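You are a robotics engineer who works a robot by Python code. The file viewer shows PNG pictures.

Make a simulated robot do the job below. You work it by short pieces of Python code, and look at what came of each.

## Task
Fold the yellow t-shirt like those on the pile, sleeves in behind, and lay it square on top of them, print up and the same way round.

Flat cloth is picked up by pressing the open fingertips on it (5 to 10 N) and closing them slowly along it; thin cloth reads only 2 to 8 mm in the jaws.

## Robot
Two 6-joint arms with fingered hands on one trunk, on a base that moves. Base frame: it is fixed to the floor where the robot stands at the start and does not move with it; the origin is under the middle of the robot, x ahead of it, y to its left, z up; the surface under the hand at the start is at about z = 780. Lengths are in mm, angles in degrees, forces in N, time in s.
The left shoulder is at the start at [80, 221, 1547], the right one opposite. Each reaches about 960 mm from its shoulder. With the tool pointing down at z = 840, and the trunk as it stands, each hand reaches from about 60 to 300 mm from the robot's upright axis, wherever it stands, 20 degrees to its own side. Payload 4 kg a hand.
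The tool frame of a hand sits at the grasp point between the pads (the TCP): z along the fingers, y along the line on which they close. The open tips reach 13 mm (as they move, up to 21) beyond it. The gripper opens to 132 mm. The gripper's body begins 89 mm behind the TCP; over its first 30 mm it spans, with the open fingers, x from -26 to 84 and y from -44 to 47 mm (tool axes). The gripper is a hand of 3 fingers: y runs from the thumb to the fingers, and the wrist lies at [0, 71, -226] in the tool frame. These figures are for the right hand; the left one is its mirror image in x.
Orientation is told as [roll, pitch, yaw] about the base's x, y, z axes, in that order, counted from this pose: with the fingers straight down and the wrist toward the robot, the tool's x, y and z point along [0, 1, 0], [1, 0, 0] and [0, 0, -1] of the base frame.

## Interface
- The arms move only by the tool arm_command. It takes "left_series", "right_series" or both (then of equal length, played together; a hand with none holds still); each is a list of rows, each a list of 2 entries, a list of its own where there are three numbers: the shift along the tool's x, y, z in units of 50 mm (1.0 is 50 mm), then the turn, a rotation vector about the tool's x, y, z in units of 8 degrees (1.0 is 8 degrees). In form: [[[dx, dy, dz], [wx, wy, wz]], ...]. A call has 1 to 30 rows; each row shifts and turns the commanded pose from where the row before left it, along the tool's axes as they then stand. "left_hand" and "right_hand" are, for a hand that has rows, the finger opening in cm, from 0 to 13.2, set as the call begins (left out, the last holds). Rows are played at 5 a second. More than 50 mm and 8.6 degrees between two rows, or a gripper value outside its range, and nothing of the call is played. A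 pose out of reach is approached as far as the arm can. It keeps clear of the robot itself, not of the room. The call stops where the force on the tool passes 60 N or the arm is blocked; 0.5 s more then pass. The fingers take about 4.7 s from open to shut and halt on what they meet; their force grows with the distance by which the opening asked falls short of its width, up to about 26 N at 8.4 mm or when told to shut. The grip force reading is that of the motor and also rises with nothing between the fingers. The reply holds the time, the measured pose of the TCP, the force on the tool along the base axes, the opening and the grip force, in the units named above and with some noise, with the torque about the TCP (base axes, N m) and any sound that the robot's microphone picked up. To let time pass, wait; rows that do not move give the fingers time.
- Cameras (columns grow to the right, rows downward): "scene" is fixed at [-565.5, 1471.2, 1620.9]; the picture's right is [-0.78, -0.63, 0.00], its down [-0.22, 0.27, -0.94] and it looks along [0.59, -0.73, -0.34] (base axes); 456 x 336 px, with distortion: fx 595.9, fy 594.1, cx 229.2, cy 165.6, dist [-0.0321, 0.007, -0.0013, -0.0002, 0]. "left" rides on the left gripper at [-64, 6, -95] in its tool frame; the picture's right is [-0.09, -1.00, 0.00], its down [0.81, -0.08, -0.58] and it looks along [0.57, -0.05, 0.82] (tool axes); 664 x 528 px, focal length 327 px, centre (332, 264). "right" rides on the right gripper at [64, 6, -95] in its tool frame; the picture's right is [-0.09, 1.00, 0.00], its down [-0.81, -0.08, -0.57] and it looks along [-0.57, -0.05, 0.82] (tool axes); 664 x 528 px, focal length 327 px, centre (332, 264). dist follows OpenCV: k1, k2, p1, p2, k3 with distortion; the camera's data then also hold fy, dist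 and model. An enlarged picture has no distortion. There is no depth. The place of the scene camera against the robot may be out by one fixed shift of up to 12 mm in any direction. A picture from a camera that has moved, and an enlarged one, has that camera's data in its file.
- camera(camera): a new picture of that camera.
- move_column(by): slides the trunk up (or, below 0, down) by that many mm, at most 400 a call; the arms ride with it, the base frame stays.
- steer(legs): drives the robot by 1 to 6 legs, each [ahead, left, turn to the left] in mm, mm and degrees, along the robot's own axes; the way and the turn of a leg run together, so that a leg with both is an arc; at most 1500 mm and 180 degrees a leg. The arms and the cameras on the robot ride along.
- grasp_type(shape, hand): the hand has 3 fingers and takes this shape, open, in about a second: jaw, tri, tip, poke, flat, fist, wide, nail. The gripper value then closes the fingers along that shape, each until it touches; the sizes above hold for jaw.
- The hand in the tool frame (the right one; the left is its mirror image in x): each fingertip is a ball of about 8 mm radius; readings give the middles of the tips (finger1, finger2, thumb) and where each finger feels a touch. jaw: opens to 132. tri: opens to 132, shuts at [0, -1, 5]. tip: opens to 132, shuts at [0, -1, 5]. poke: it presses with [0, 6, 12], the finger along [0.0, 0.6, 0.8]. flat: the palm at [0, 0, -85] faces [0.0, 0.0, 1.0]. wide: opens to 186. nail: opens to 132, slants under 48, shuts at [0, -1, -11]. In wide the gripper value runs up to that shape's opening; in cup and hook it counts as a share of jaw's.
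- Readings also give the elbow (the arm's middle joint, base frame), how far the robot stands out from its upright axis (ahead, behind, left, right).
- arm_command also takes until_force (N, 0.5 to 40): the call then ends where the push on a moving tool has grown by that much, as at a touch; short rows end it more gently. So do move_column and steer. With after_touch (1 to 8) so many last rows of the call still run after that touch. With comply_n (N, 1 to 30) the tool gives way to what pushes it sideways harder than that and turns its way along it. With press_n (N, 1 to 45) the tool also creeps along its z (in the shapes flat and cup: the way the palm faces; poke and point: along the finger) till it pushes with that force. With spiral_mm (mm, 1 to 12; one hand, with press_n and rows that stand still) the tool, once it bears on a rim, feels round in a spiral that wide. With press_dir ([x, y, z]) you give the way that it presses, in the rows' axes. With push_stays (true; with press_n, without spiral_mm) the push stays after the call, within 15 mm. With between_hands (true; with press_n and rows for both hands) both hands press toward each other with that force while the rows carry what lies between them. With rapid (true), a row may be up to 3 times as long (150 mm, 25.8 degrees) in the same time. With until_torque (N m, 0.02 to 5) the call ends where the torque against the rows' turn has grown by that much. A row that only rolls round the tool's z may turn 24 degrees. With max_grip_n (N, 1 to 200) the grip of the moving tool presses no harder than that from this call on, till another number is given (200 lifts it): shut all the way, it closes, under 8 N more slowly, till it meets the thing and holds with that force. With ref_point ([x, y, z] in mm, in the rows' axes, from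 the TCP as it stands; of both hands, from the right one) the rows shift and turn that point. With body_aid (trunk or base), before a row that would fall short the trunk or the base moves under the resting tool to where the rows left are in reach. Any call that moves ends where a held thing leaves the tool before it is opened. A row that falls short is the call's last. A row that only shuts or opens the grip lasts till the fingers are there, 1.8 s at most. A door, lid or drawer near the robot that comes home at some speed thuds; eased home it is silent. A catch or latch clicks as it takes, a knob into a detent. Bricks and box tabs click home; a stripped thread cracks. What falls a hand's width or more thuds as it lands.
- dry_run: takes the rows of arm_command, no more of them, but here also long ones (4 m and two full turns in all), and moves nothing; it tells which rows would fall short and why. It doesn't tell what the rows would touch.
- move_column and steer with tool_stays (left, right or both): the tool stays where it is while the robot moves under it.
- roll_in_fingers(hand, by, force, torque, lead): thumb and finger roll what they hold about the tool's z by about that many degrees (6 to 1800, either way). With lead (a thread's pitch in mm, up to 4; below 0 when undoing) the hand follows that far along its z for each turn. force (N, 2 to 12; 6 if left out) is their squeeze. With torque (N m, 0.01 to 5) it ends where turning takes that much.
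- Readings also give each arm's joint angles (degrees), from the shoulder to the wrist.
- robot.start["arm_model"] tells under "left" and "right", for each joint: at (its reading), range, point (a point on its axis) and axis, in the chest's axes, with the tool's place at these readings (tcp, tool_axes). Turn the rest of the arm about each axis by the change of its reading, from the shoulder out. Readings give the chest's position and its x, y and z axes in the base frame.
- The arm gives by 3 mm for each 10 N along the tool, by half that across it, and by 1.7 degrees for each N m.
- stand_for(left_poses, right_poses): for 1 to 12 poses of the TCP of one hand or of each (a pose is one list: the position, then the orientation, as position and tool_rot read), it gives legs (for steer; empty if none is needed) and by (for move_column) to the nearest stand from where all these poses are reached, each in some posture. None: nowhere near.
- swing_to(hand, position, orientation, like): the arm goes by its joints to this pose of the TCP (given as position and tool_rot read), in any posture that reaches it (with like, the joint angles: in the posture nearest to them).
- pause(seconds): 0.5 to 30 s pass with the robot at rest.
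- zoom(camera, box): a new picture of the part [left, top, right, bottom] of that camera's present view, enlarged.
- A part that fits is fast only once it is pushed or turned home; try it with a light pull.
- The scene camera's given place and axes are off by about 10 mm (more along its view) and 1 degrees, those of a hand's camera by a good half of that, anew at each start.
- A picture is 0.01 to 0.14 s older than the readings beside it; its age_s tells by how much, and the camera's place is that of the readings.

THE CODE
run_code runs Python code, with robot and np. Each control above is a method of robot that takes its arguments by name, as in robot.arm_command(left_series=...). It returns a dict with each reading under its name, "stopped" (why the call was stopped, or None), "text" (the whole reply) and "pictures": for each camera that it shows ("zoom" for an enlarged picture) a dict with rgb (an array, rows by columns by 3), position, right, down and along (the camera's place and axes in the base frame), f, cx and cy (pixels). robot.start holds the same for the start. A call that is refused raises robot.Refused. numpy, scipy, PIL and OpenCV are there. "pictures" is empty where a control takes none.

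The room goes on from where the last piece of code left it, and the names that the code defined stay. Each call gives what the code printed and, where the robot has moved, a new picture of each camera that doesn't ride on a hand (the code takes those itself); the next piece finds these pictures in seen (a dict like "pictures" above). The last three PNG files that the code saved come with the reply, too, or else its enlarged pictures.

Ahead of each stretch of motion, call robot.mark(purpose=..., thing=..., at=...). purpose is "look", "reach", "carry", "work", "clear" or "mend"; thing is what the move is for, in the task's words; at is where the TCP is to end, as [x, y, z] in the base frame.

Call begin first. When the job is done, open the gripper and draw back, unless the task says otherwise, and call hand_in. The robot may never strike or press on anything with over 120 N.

Request:
begin()

```text
The code runs in /workdir/runs/start0.
clock: 0.0
left_position: [728.6, 220.7, 1016.9]
left_tool_rot: [-0.1, -28.6, 0.1]
left_contact_force: [0.0, 0.0, 0.0]
left_ft_torque: [0.0, 0.0, 0.0]
left_width: 131.9
left_gripper_force: 0.1
left_shape: jaw
left_fingertips: [[-12.9, 73.8, 5.6], [10.9, 73.9, 5.6], [0.4, -74.3, 3.8]]
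left_joint angles: [0.0, 36.7, 0.0, 56.7, 0.1, -104.6, 0.0]
left_elbow: [334.0, 221.0, 1269.0]
right_position: [640.4, -207.7, 977.7]
right_tool_rot: [0.0, 0.1, 0.0]
right_contact_force: [0.0, 0.0, 0.0]
right_ft_torque: [0.0, 0.0, 0.0]
right_width: 131.9
right_gripper_force: 0.0
right_shape: jaw
right_fingertips: [[12.2, 74.5, 4.8], [-11.9, 74.3, 5.5], [-0.4, -75.1, 4.1]]
right_joint angles: [-1.2, 47.9, 0.0, 28.3, 0.9, -116.1, 1.3]
right_elbow: [384.0, -215.0, 1324.0]
trunk travel left (down, up): [-800.0, 40.0]
robot x, y, heading: [-0.4, -1.3, -0.1]
stands out: [810.0, 290.0, 290.0, 290.0]
chest position: [5.9, 0.1, 1547.3]
chest axes: [[1.0, 0.0, -0.0038], [0.0, 1.0, 0.0], [0.0038, 0.0, 1.0]]
at 0 s; pictures: scene
```

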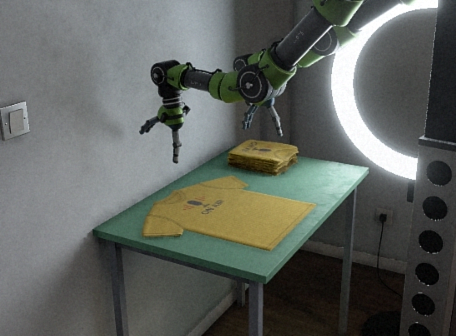

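```python
from PIL import Image
import json
print(robot.start.keys())
print(robot.start['arm_model'])
def save(p,name,scale=1):
    im=Image.fromarray(np.asarray(p['rgb']).astype(np.uint8))
    if scale!=1: im=im.resize((int(im.width*scale),int(im.height*scale)),Image.LANCZOS)
    im.save(name)
def cam(c):
    return robot.camera(camera=c)['pictures'][c]
L0=cam('left');R0=cam('right');S0=cam('scene')
for p in (L0,R0,S0): print({k:v for k,v in p.items() if k!='rgb'})
save(L0,'L0.png',1.5);save(R0,'R0.png',1.5)
z=robot.zoom(camera='scene',box=[120,120,340,270])['pictures']['zoom']
print({k:v for k,v in z.items() if k!='rgb'}, z['rgb'].shape)
save(z,'z.png')
```

```text
dict_keys(['stopped', 'text', 'clock', 'left_position', 'left_tool_rot', 'left_contact_force', 'left_ft_torque', 'left_width', 'left_gripper_force', 'left_shape', 'left_fingertips', 'left_joint angles', 'left_elbow', 'right_position', 'right_tool_rot', 'right_contact_force', 'right_ft_torque', 'right_width', 'right_gripper_force', 'right_shape', 'right_fingertips', 'right_joint angles', 'right_elbow', 'trunk travel left (down, up)', 'robot x, y, heading', 'stands out', 'chest position', 'chest axes', 'pictures', 'arm_model'])
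{'left': {'at': [0.0, 36.67, 0.0, 56.71, 0.06, -104.58, 0.05], 'range': [[-107.0, 107.0], [-66.0, 124.0], [0.0, 0.0], [2.0, 147.0], [-164.0, 164.0], [-115.0, 115.0], [-172.0, 172.0]], 'point': [[73.7, 220.8, 104.0], [74.1, 220.8, 0.4], [141.7, 220.8, -89.5], [329.6, 220.8, -276.7], [441.2, 220.8, -307.7], [673.3, 220.8, -293.1], [659.9, 220.7, -361.8]], 'axis': [[-0.0038, 0.0, 1.0], [0.0, -1.0, 0.0], [0.0, 0.0, 0.0], [0.0, -1.0, 0.0], [-0.998, 0.0, -0.0628], [0.0, -1.0, 0.0009], [0.1905, 0.0009, 0.9817]], 'slides': [False, False, False, False, False, False, False], 'tcp': [720.9, 220.7, -524.7], 'tool_axes': [[-0.0008, 1.0, -0.0008], [0.8745, 0.0011, 0.4851], [0.4851, -0.0003, -0.8745]]}, 'right': {'at': [-1.18, 47.93, 0.0, 28.3, 0.89, -116.08, 1.32], 'range': [[-107.0, 107.0], [-66.0, 124.0], [0.0, 0.0], [2.0, 147.0], [-164.0, 164.0], [-115.0, 115.0], [-172.0, 172.0]], 'point': [[73.7, -220.9, 104.0], [74.1, -220.9, 0.4], [157.9, -219.2, -74.6], [378.7, -214.6, -221.5], [476.2, -212.6, -284.1], [702.2, -207.9, -338.6], [657.6, -207.9, -392.5]], 'axis': [[0.0038, 0.0, -1.0], [0.0207, -0.9998, 0.0], [0.0, 0.0, 0.0], [0.0207, -0.9998, 0.0], [0.9719, 0.0201, -0.2344], [0.017, -0.9997, -0.0151], [-0.638, 0.0008, -0.77]], 'slides': [False, False, False, False, False, False, False], 'tcp': [632.9, -207.8, -564.6], 'tool_axes': [[0.0008, 1.0, 0.0004], [1.0, -0.0008, 0.0062], [0.0062, 0.0004, -1.0]]}}
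{'position': array([ 689.1,  157.3, 1102.7]), 'right': array([-0.874 , -0.0943, -0.4768]), 'down': array([-0.3436,  0.8138,  0.4689]), 'along': array([ 0.3437,  0.5736, -0.7436]), 'f': 327.0, 'cx': 332.0, 'cy': 264.0, 'age_s': 0.041}
{'position': array([ 646.6, -142.6, 1071.5]), 'right': array([ 0.9957, -0.0923, -0.0015]), 'down': array([-0.0748, -0.8154,  0.574 ]), 'along': array([-0.0542, -0.5715, -0.8189]), 'f': 327.0, 'cx': 332.0, 'cy': 264.0, 'age_s': 0.022}
{'position': array([-565.5, 1471.2, 1620.9]), 'right': array([-0.7772, -0.6293,  0.    ]), 'down': array([-0.217 ,  0.268 , -0.9387]), 'along': array([ 0.5907, -0.7295, -0.3448]), 'f': 595.9, 'cx': 229.2, 'cy': 165.6, 'fy': 594.1, 'dist': array([-0.0321,  0.007 , -0.0013, -0.0002,  0.    ]), 'model': 'radial', 'age_s': 0.097}
{'position': array([-565.5, 1471.2, 1620.9]), 'right': array([-0.7772, -0.6293,  0.    ]), 'down': array([-0.217 ,  0.268 , -0.9387]), 'along': array([ 0.5907, -0.7295, -0.3448]), 'f': 1232.0, 'cx': 226.1, 'cy': 105.6, 'age_s': 0.097} (334, 456, 3)
at 0 s; pictures: L0.png, R0.png, z.png
```

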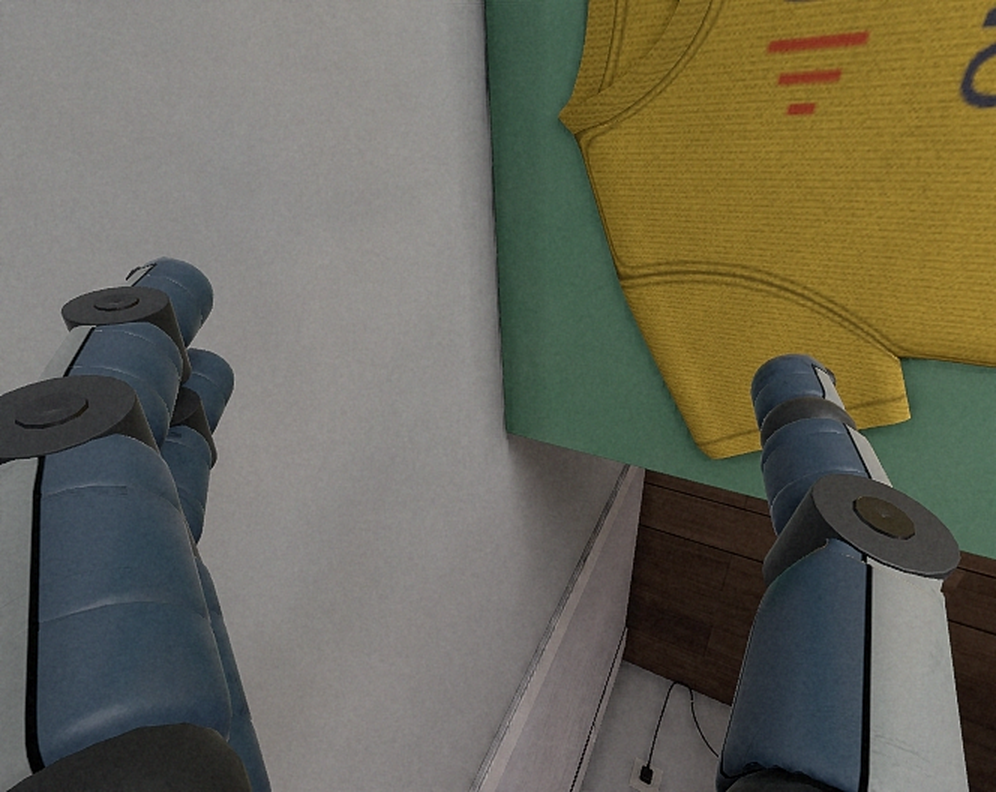

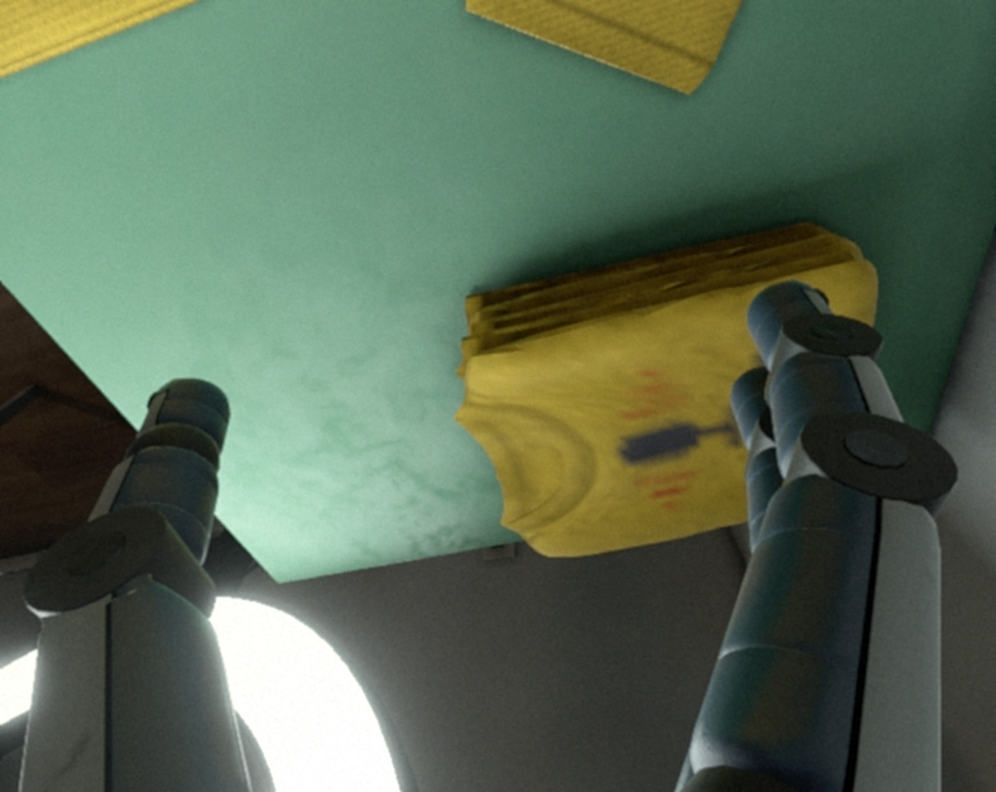

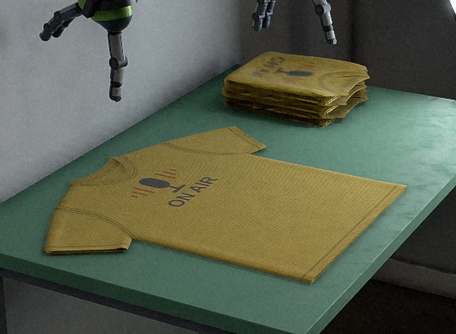

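```python
def zoom(c,box,n=1):
    ps=[robot.zoom(camera=c,box=box)['pictures']['zoom'] for i in range(n)]
    p=dict(ps[0]); p['rgb']=np.mean([q['rgb'].astype(float) for q in ps],0)
    return p
Zp=zoom('scene',[222,128,304,188],8); save(Zp,'zp.png',2)
Zs=zoom('scene',[130,150,330,280],8); save(Zs,'zs.png',2.5)
Zt=zoom('scene',[80,110,380,330],8); save(Zt,'zt.png',2.5)
for p in (Zp,Zs,Zt): print({k:v for k,v in p.items() if k!='rgb'},p['rgb'].shape)
```

```text
{'position': array([-565.5, 1471.2, 1620.9]), 'right': array([-0.7772, -0.6293,  0.    ]), 'down': array([-0.217 ,  0.268 , -0.9387]), 'along': array([ 0.5907, -0.7295, -0.3448]), 'f': 3303.4, 'cx': 40.3, 'cy': 209.1, 'age_s': 0.097} (334, 456, 3)
{'position': array([-565.5, 1471.2, 1620.9]), 'right': array([-0.7772, -0.6293,  0.    ]), 'down': array([-0.217 ,  0.268 , -0.9387]), 'along': array([ 0.5907, -0.7295, -0.3448]), 'f': 1355.4, 'cx': 226.0, 'cy': 53.8, 'age_s': 0.097} (334, 456, 3)
{'position': array([-565.5, 1471.2, 1620.9]), 'right': array([-0.7772, -0.6293,  0.    ]), 'down': array([-0.217 ,  0.268 , -0.9387]), 'along': array([ 0.5907, -0.7295, -0.3448]), 'f': 897.5, 'cx': 226.6, 'cy': 84.0, 'age_s': 0.097} (334, 456, 3)
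at 0 s; pictures: zp.png, zs.png, zt.png
```

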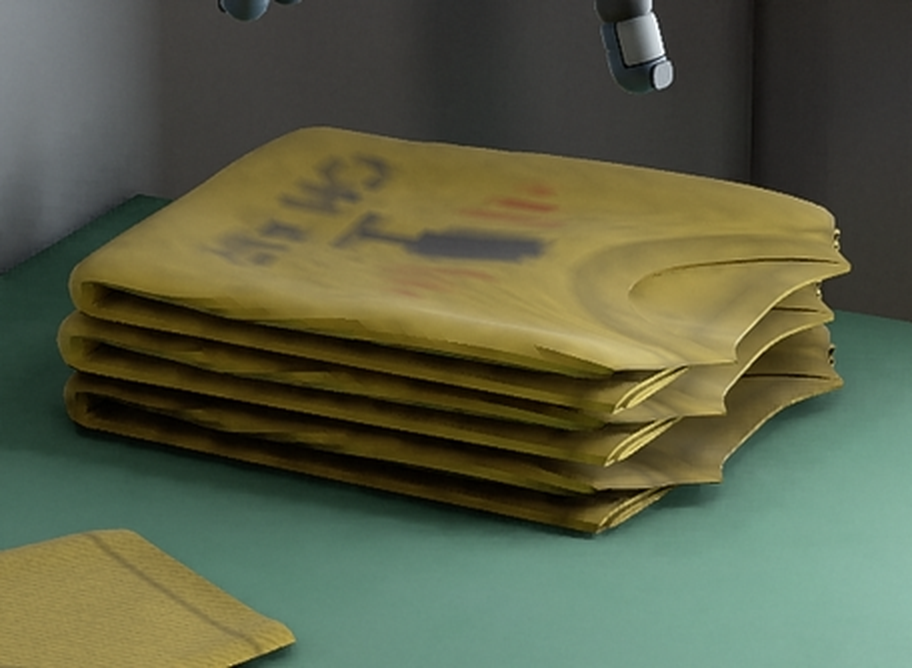

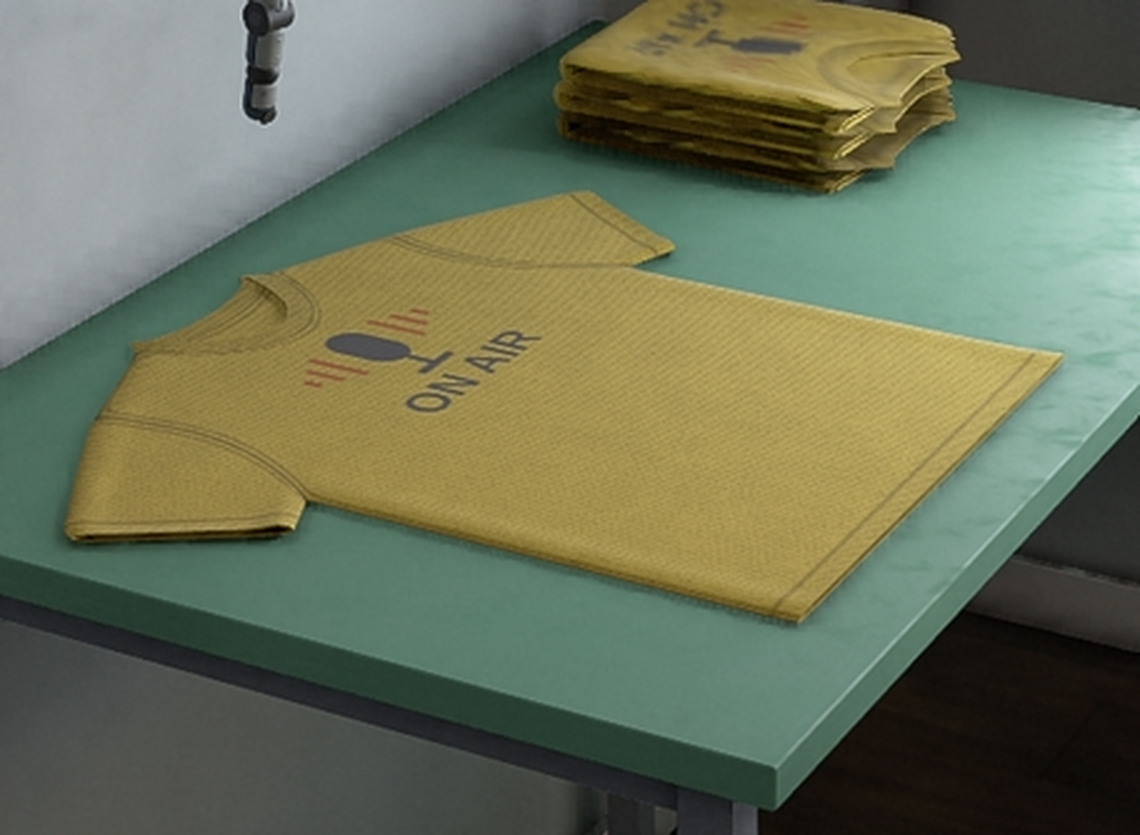

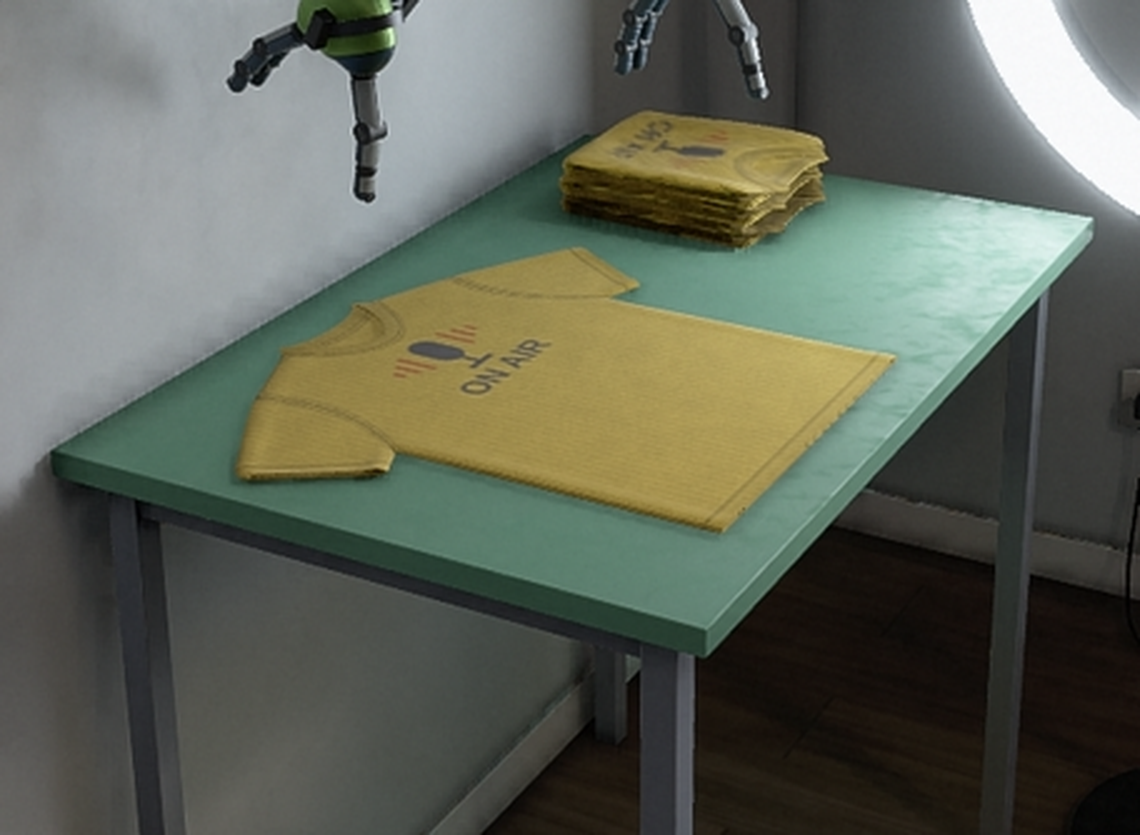

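```python
import cv2
from PIL import ImageDraw
def ray(p,u,v):
    d=np.array(p['along'])+np.array(p['right'])*(u-p['cx'])/p['f']+np.array(p['down'])*(v-p['cy'])/p.get('fy',p['f'])
    return d/np.linalg.norm(d)
def hit(p,u,v,z=780,s=1):
    d=ray(p,(u+.5)/s-.5,(v+.5)/s-.5); o=np.array(p['position']); return o+d*(z-o[2])/d[2]
def proj(p,P):
    P=np.asarray(P,float)-np.array(p['position'])
    zc=P@np.array(p['along']); x=P@np.array(p['right'])/zc; y=P@np.array(p['down'])/zc
    if 'dist' in p:
        k1,k2,p1,p2,k3=p['dist']; r2=x*x+y*y; k=1+k1*r2+k2*r2*r2+k3*r2**3
        x,y=x*k+2*p1*x*y+p2*(r2+2*x*x), y*k+p1*(r2+2*y*y)+2*p2*x*y
    u=p['cx']+p['f']*x; v=p['cy']+p.get('fy',p['f'])*y
    return np.where(zc>0,u,-1e4),np.where(zc>0,v,-1e4)
def top(p,name,z=780,xr=(200,950),yr=(-650,650),s=1.0,grid=True,pts=None):
    # image up = +x, left = +y
    xs=np.arange(xr[1],xr[0],-1/s); ys=np.arange(yr[1],yr[0],-1/s)
    Y,X=np.meshgrid(ys,xs)
    u,v=proj(p,np.stack([X,Y,np.full_like(X,z)],-1))
    im=cv2.remap(np.asarray(p['rgb']).astype(np.float32),u.astype(np.float32),v.astype(np.float32),cv2.INTER_CUBIC)
    im=Image.fromarray(np.clip(im,0,255).astype(np.uint8)); d=ImageDraw.Draw(im,'RGBA')
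    if grid:
        for x in range(int(np.ceil(xr[0]/50))*50,int(xr[1]),50):
            r=(xr[1]-x)*s; d.line([(0,r),(im.width,r)],fill=(255,255,255,90 if x%100==0 else 35)); d.text((2,r),str(x),fill=(255,0,0))
        for y in range(int(np.ceil(yr[0]/50))*50,int(yr[1]),50):
            c=(yr[1]-y)*s; d.line([(c,0),(c,im.height)],fill=(255,255,255,90 if y%100==0 else 35)); d.text((c,2),str(y),fill=(255,0,0))
    if pts is not None:
        for q in pts:
            c=(yr[1]-q[1])*s; r=(xr[1]-q[0])*s; d.ellipse([c-3,r-3,c+3,r+3],outline=(0,0,255))
    if name: im.save(name)
    return im
top(Zt,'t1.png',xr=(150,950),yr=(-700,650))
top(L0,'t2.png',xr=(150,950),yr=(-700,650))
top(R0,'t3.png',xr=(150,950),yr=(-700,650))
```

```text
at 0 s; pictures: t1.png, t2.png, t3.png
```

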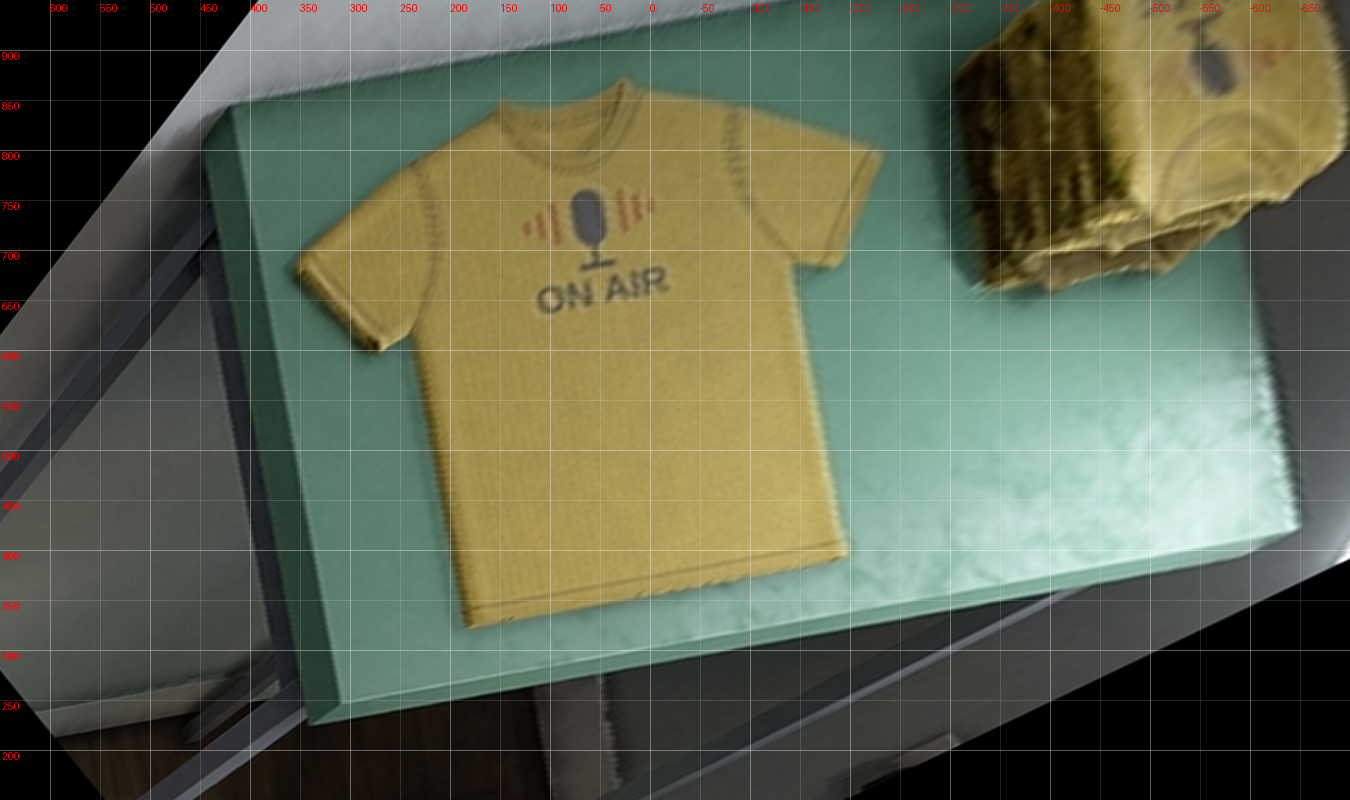

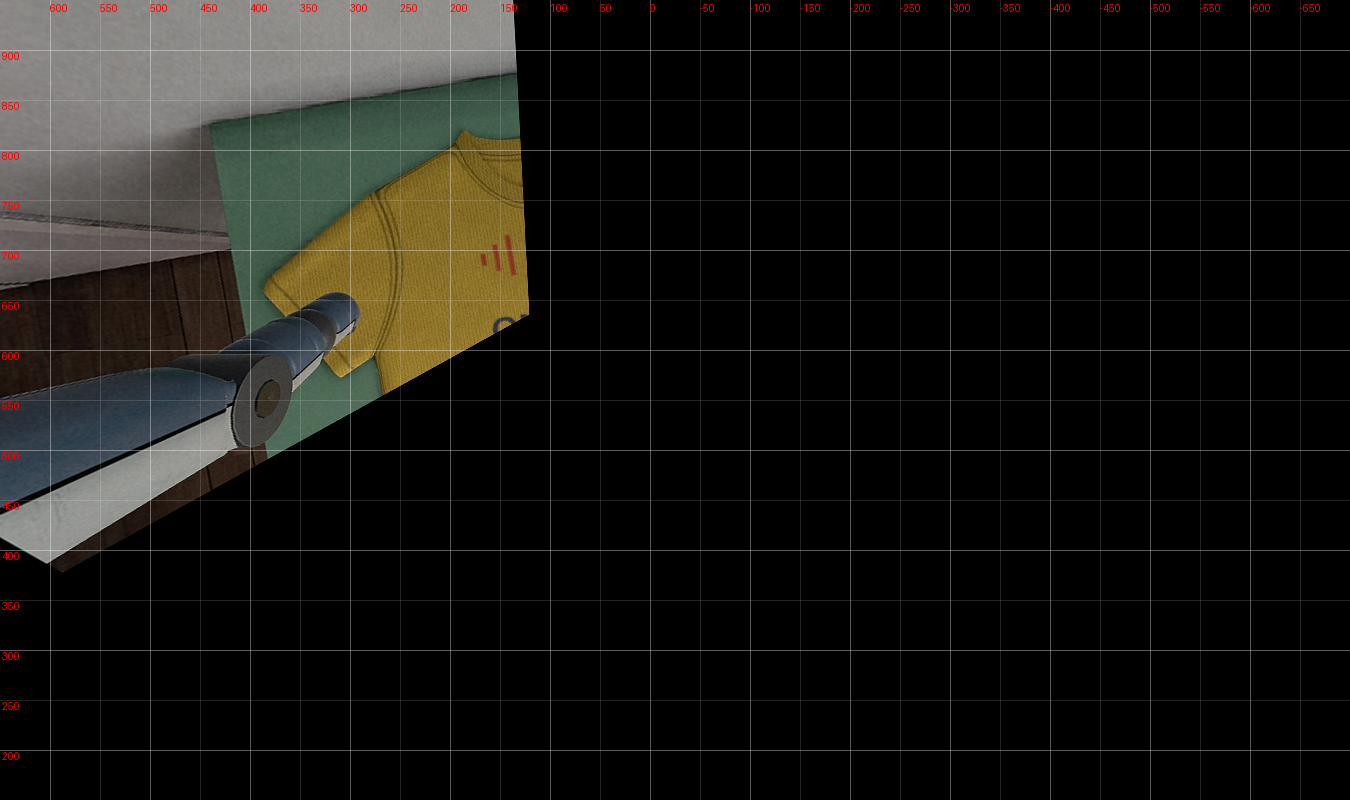

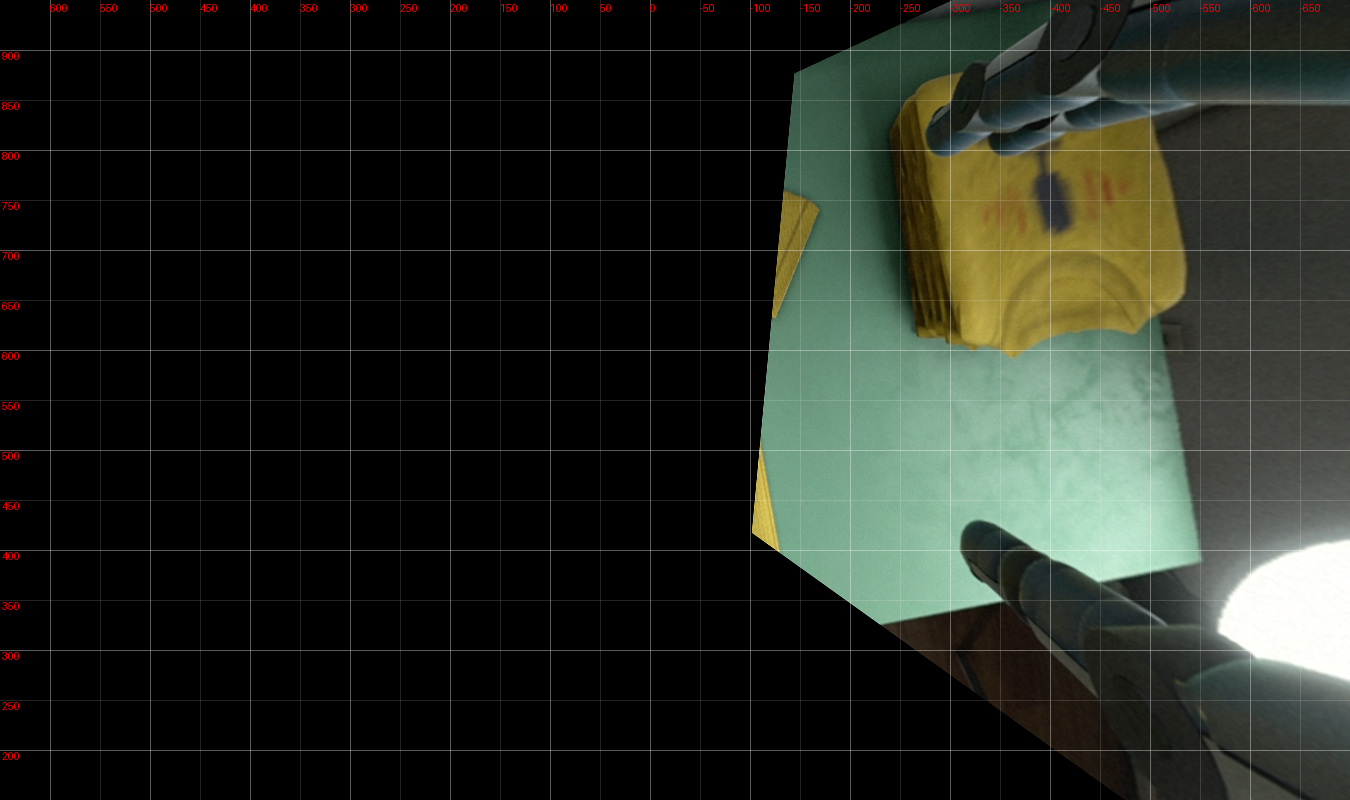

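```python
import time,os,shutil
print(os.cpu_count())
a=zoom('scene',[138,215,192,250],8); save(a,'a.png',2)
b=zoom('left',[350,0,510,130],4); save(b,'b.png',1.5)
c=zoom('right',[290,130,600,390],4); save(c,'c.png',1.8)
```

```text
2
at 0 s; pictures: a.png, b.png, c.png
```

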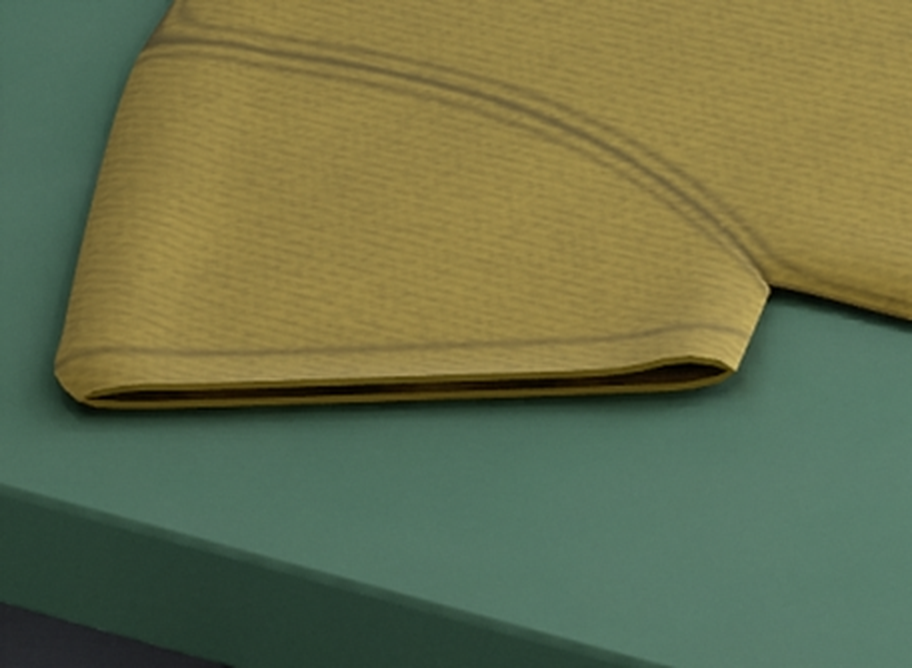

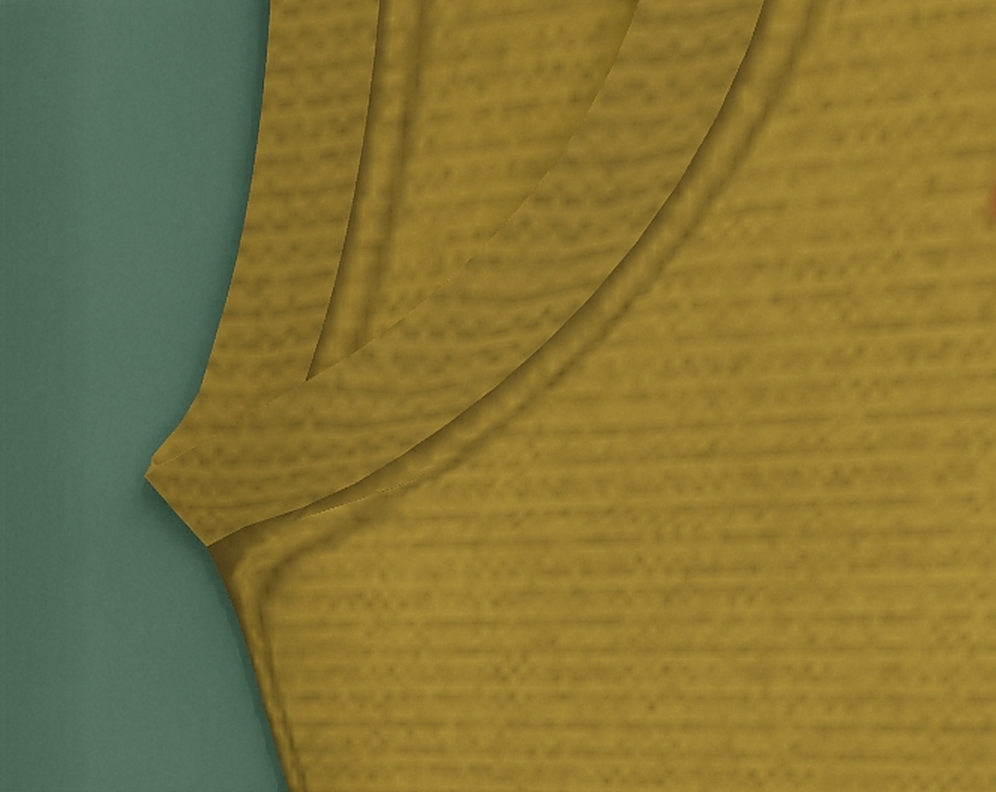

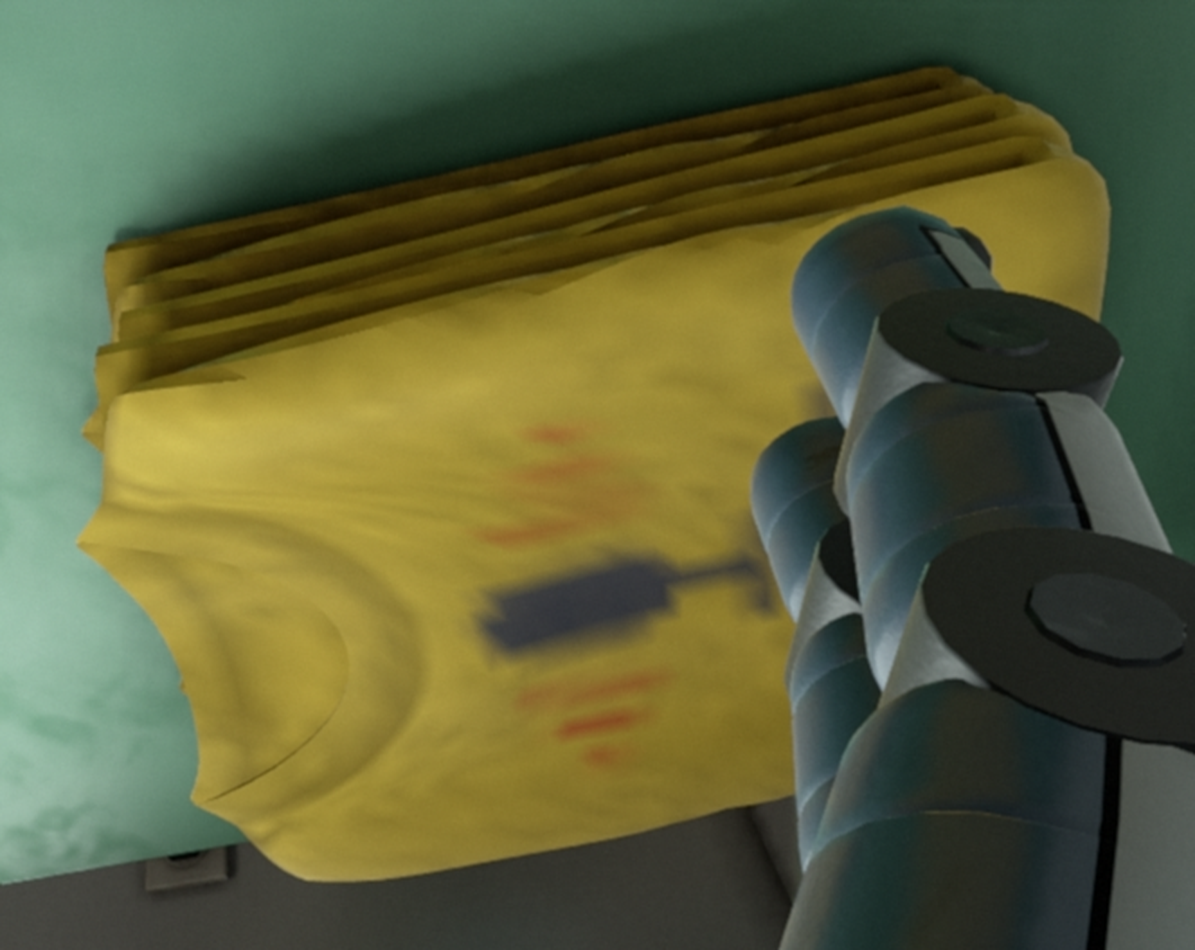

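```python
def ztile(c,uvs,half,name,n=3,T=300,cols=4):
    tiles=[];out=[]
    for (u,v) in uvs:
        p=zoom(c,[int(u-half*1.36),int(v-half),int(u+half*1.36),int(v+half)],n); out.append(p)
        im=Image.fromarray(np.clip((p['rgb']/255)**0.8*255,0,255).astype(np.uint8))
        d=ImageDraw.Draw(im,'RGBA')
        for x in range(0,im.width,50): d.line([(x,0),(x,im.height)],fill=(255,255,255,40)); d.text((x+1,0),str(x),fill=(255,0,0))
        for y in range(0,im.height,50): d.line([(0,y),(im.width,y)],fill=(255,255,255,40)); d.text((0,y+1),str(y),fill=(255,0,0))
        tiles.append(im)
    w=max(t.width for t in tiles);h=max(t.height for t in tiles)
    rows=(len(tiles)+cols-1)//cols
    M=Image.new('RGB',(w*min(cols,len(tiles)),h*rows))
    for i,t in enumerate(tiles): M.paste(t,((i%cols)*w,(i//cols)*h))
    M.save(name); print(w,h); return out
ZA=ztile('scene',[(105,232),(160,215),(160,145),(262,130),(238,185),(355,170),(305,205),(268,265),(250,160)],28,'a.png',cols=3)
Rz=zoom('right',[0,0,664,528],4); Lz=zoom('left',[0,0,664,528],4)
```

```text
456 334
at 0 s; pictures: a.png
```

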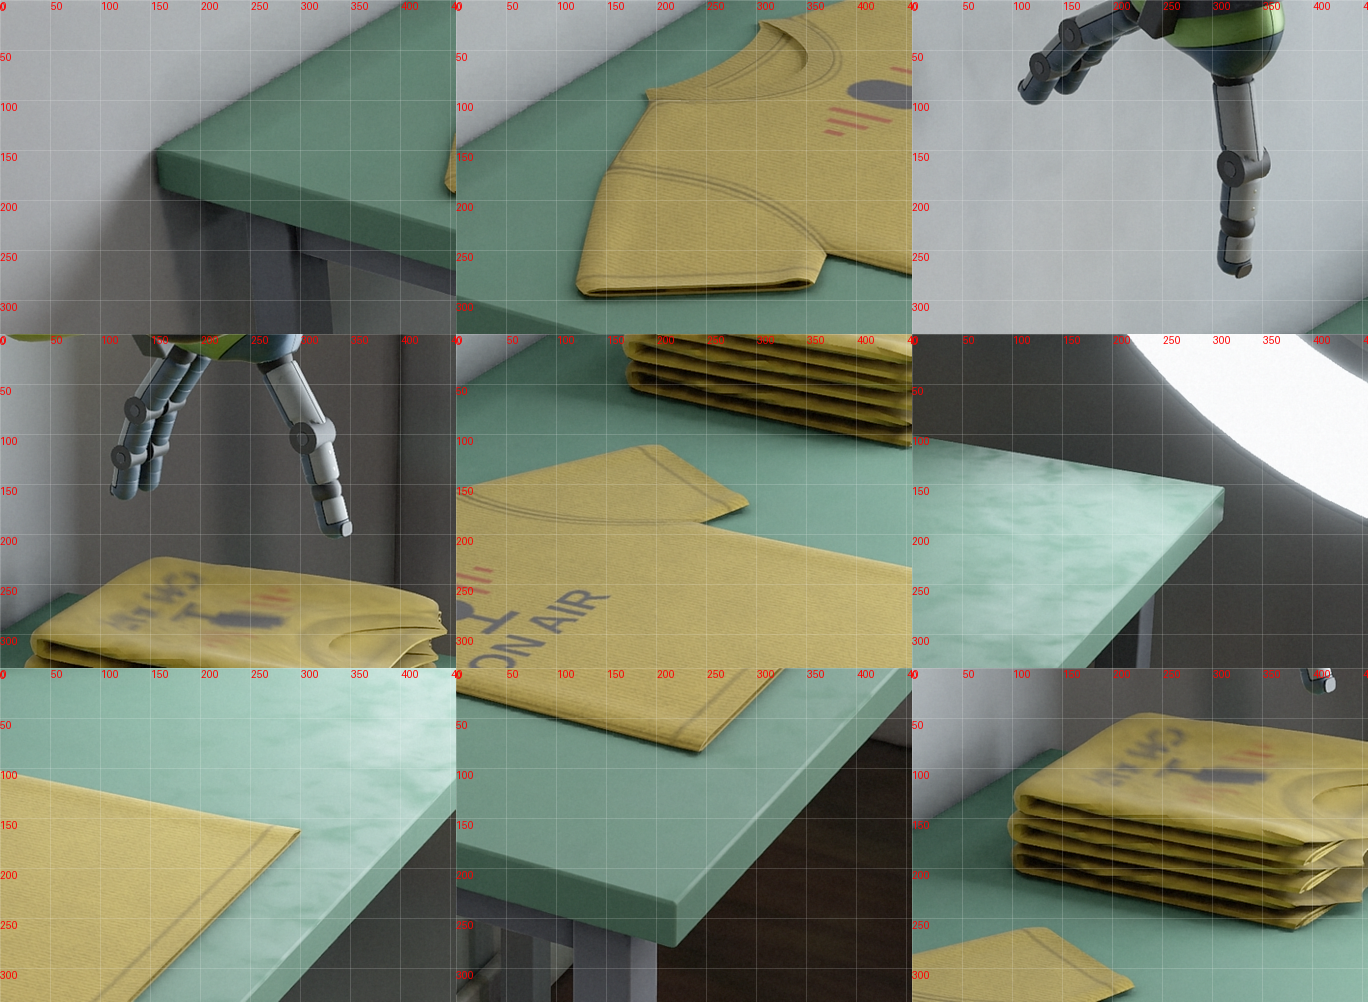

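```python
from scipy.spatial.transform import Rotation as Rot
from scipy.optimize import least_squares
R00=np.array([[0,1,0],[1,0,0],[0,0,-1.]]).T
def rpy2R(r): return Rot.from_euler('xyz',r,degrees=True).as_matrix()@R00
st=robot.start
def tips(st,h): 
    R=rpy2R(st[h+'_tool_rot']); return [np.array(st[h+'_position'])+R@np.array(t) for t in st[h+'_fingertips']]
print(rpy2R(st['left_tool_rot']).T.round(3))
def corr(p,e):
    q=dict(p); C=np.array([p['right'],p['down'],p['along']]).T
    C2=C@Rot.from_rotvec(np.radians(e[:3])).as_matrix()
    q['right'],q['down'],q['along']=C2.T; q['position']=np.array(p['position'])+C@e[3:6]; return q
def uv(u,v,s): return ((u+.5)/s-.5,(v+.5)/s-.5)
tl=tips(st,'left');tr=tips(st,'right')
obs=[('S',ZA[0],'tFL',156,148),('S',ZA[1],'colL',190,91),('S',ZA[1],'colR',306,20),('S',ZA[1],'slLt',130,295),('S',ZA[1],'slLb',358,285),('S',ZA[1],'apL',371,254),('S',ZA[1],'bar',373,136),
('S',ZA[4],'slRt',204,111),('S',ZA[4],'slRb',292,170),('S',ZA[4],'apR',244,189),('S',ZA[5],'tNR',311,154),('S',ZA[6],'hemR',300,163),('S',ZA[7],'hemL',244,83),('S',ZA[7],'tNL',220,234),('S',ZA[8],'tFR',143,81),
('S',Zp,'pc1',*uv(736,363,2)),('S',Zp,'pc2',*uv(849,268,2)),('S',Zp,'pb',*uv(594,532,2)),
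('L',L0,'tFL',*uv(508,431,1.5)),('L',L0,'colL',*uv(559,118,1.5)),('L',L0,'slLt',*uv(712,458,1.5)),('L',L0,'slLb',*uv(910,419,1.5)),('L',L0,'apL',*uv(902,357,1.5)),('L',L0,'bar',*uv(801,109,1.5)),
('R',R0,'slRt',*uv(690,93,1.5)),('R',R0,'slRb',*uv(467,11,1.5)),('R',R0,'tNR',*uv(279,582,1.5)),('R',R0,'pc1',*uv(456,416,1.5)),('R',R0,'pc2',*uv(502,525,1.5)),('R',R0,'pb',*uv(468,297,1.5))]
fix=[('S',ZA[2],tl[2],322,262),('S',ZA[2],tl[1],122,91),('S',ZA[2],tl[0],158,81),('S',ZA[3],tr[2],334,189),('S',ZA[3],tr[0],124,153),('S',ZA[3],tr[1],147,145),
('L',L0,tl[2],*uv(787,388,1.5)),('L',L0,tl[0],*uv(178,293,1.5)),('L',L0,tl[1],*uv(205,378,1.5)),('R',R0,tr[2],*uv(190,415,1.5)),('R',R0,tr[0],*uv(785,318,1.5)),('R',R0,tr[1],*uv(760,398,1.5))]
for c,p,P,u,v in fix: print(c,np.round(proj(p,P),1),round(u),round(v))
names=sorted(set(o[2] for o in obs))
dz={n:(0 if n[0]=='t' else None if n[:2]=='pc' else 3.5) for n in names}
def unpack(x): return dict(S=x[0:6],L=x[6:12],R=x[12:18]),x[18],{n:x[19+3*i:22+3*i] for i,n in enumerate(names)}
def res(x):
    E,zt,P=unpack(x); r=[]
    for c,p,n,u,v in obs:
        a=proj(corr(p,E[c]),P[n]); s=2.0 if c=='S' else 1.2; r+=[(a[0]-u)/s,(a[1]-v)/s]
    for c,p,Q,u,v in fix:
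        a=proj(corr(p,E[c]),Q); s=3.0 if c=='S' else 4; r+=[(a[0]-u)/s,(a[1]-v)/s]
    r+=list(E['S']/[1,1,1,12,12,18])+list(E['L']/[.5,.5,.5,4,4,5])+list(E['R']/[.5,.5,.5,4,4,5])+[(zt-780)/5]
    for n in names:
        if dz[n] is not None: r.append((P[n][2]-zt-dz[n])/(0.2 if n[0]=='t' else 1.5))
    a=P['tFL']-P['tNL'];b=P['tNR']-P['tNL'];r.append(a@b/np.linalg.norm(a)/np.linalg.norm(b)/0.003)
    return np.array(r,float)
x0=np.r_[np.zeros(18),780,np.concatenate([hit([o for o in obs if o[2]==n][-1][1],*[o for o in obs if o[2]==n][-1][3:],z=780 if dz[n] is not None else 840) for n in names])]
sol=least_squares(res,x0); E,zt,PT=unpack(sol.x)
print(sol.cost,np.abs(sol.fun).max(),zt); print({k:v.round(2) for k,v in E.items()})
for n in names: print(n,PT[n].round(1))
```

```text
[[-0.001  1.    -0.002]
 [ 0.878  0.002  0.479]
 [ 0.479 -0.001 -0.878]]
S [318.9 291.8] 322 262
S [125.8 124.1] 122 91
S [158.  113.9] 158 81
S [333.  231.8] 334 189
S [122.8 191.8] 124 153
S [146.5 184.1] 147 145
L [532.9 268.2] 524 258
L [112.3 198.2] 118 195
L [130.9 258.1] 136 252
R [131.4 273. ] 126 276
R [554.4 207.2] 523 212
R [533.6 265.7] 506 265
14.094471526652905 1.82173213156018 779.9104845580961
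{'S': array([-0.44, -0.08,  0.79,  0.72,  5.56,  8.34]), 'L': array([-0.12,  0.28,  0.04,  0.01,  2.11, -3.99]), 'R': array([-0.58, -0.51,  0.36,  7.29, -1.72, -6.32])}
apL [588.9 275.9 782.7]
apR [648.2 -84.7 783.4]
bar [687.2 166.8 782.7]
colL [814.9 187.3 783.1]
colR [832.5  71.7 783.4]
hemL [298.3 226.2 783.4]
hemR [ 359.9 -132.   783.4]
pb [ 620.3 -266.4  783.1]
pc1 [ 606.  -327.9  828.3]
pc2 [ 625.8 -432.2  830.3]
slLb [568.1 309.2 784.1]
slLt [655.1 386.1 783.3]
slRb [ 640.  -123.7  784.3]
slRt [ 746.9 -168.   784.1]
tFL [822.6 442.5 779.9]
tFR [ 969.  -461.9  779.9]
tNL [230.2 341.7 779.9]
tNR [ 383.  -559.8  779.9]
at 0 s; pictures: none, as the robot has not moved
```

```python
def C(p,c): return corr(p,E[c])
# table-aligned frame: a = toward the wall, b = to the left
ex=(PT['tFL']-PT['tNL'])[:2]; ey=(PT['tNL']-PT['tNR'])[:2]
TH=(np.arctan2(ex[1],ex[0])+np.arctan2(ey[1],ey[0])-np.pi/2)/2; print(np.degrees(TH))
RT=Rot.from_euler('z',TH).as_matrix()
def W(q): return RT@np.asarray(q,float)
def T(P): return RT.T@np.asarray(P,float)
for n in names: print(n,T(PT[n]).round(1))
def topT(p,name,z=783,xr=(250,950),yr=(-650,350),s=1.3,grid=True,pts=None,gam=1):
    q=dict(p)
    for k in ('position','right','down','along'): q[k]=T(p[k])
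    q['rgb']=255*(np.clip(np.asarray(p['rgb'],float),0,255)/255)**gam
    return top(q,name,z,xr,yr,s,grid,pts)
Zs2=zoom('scene',[135,135,325,255],8)
topT(C(Zs2,'S'),'t1.png')
topT(C(R0,'R'),'t2.png',z=835,xr=(500,900),yr=(-650,-250),s=2)
topT(C(Zp,'S'),'t3.png',z=835,xr=(500,900),yr=(-650,-250),s=2)
```

```text
9.642452940968196
apL [626.8 173.4 782.7]
apR [ 624.8 -192.1  783.4]
bar [705.5  49.4 782.7]
colL [834.8  48.2 783.1]
colR [832.7 -68.7 783.4]
hemL [332.  173.1 783.4]
hemR [ 332.8 -190.4  783.4]
pb [ 566.9 -366.6  783.1]
pc1 [ 542.5 -424.7  828.3]
pc2 [ 544.6 -530.9  830.3]
slLb [611.9 209.7 784.1]
slLt [710.5 271.  783.3]
slRb [ 610.3 -229.1  784.3]
slRt [ 708.2 -290.7  784.1]
tFL [885.1 298.5 779.9]
tFR [ 877.9 -617.7  779.9]
tNL [284.2 298.3 779.9]
tNR [ 283.8 -616.1  779.9]
at 0 s; pictures: t1.png, t2.png, t3.png
```

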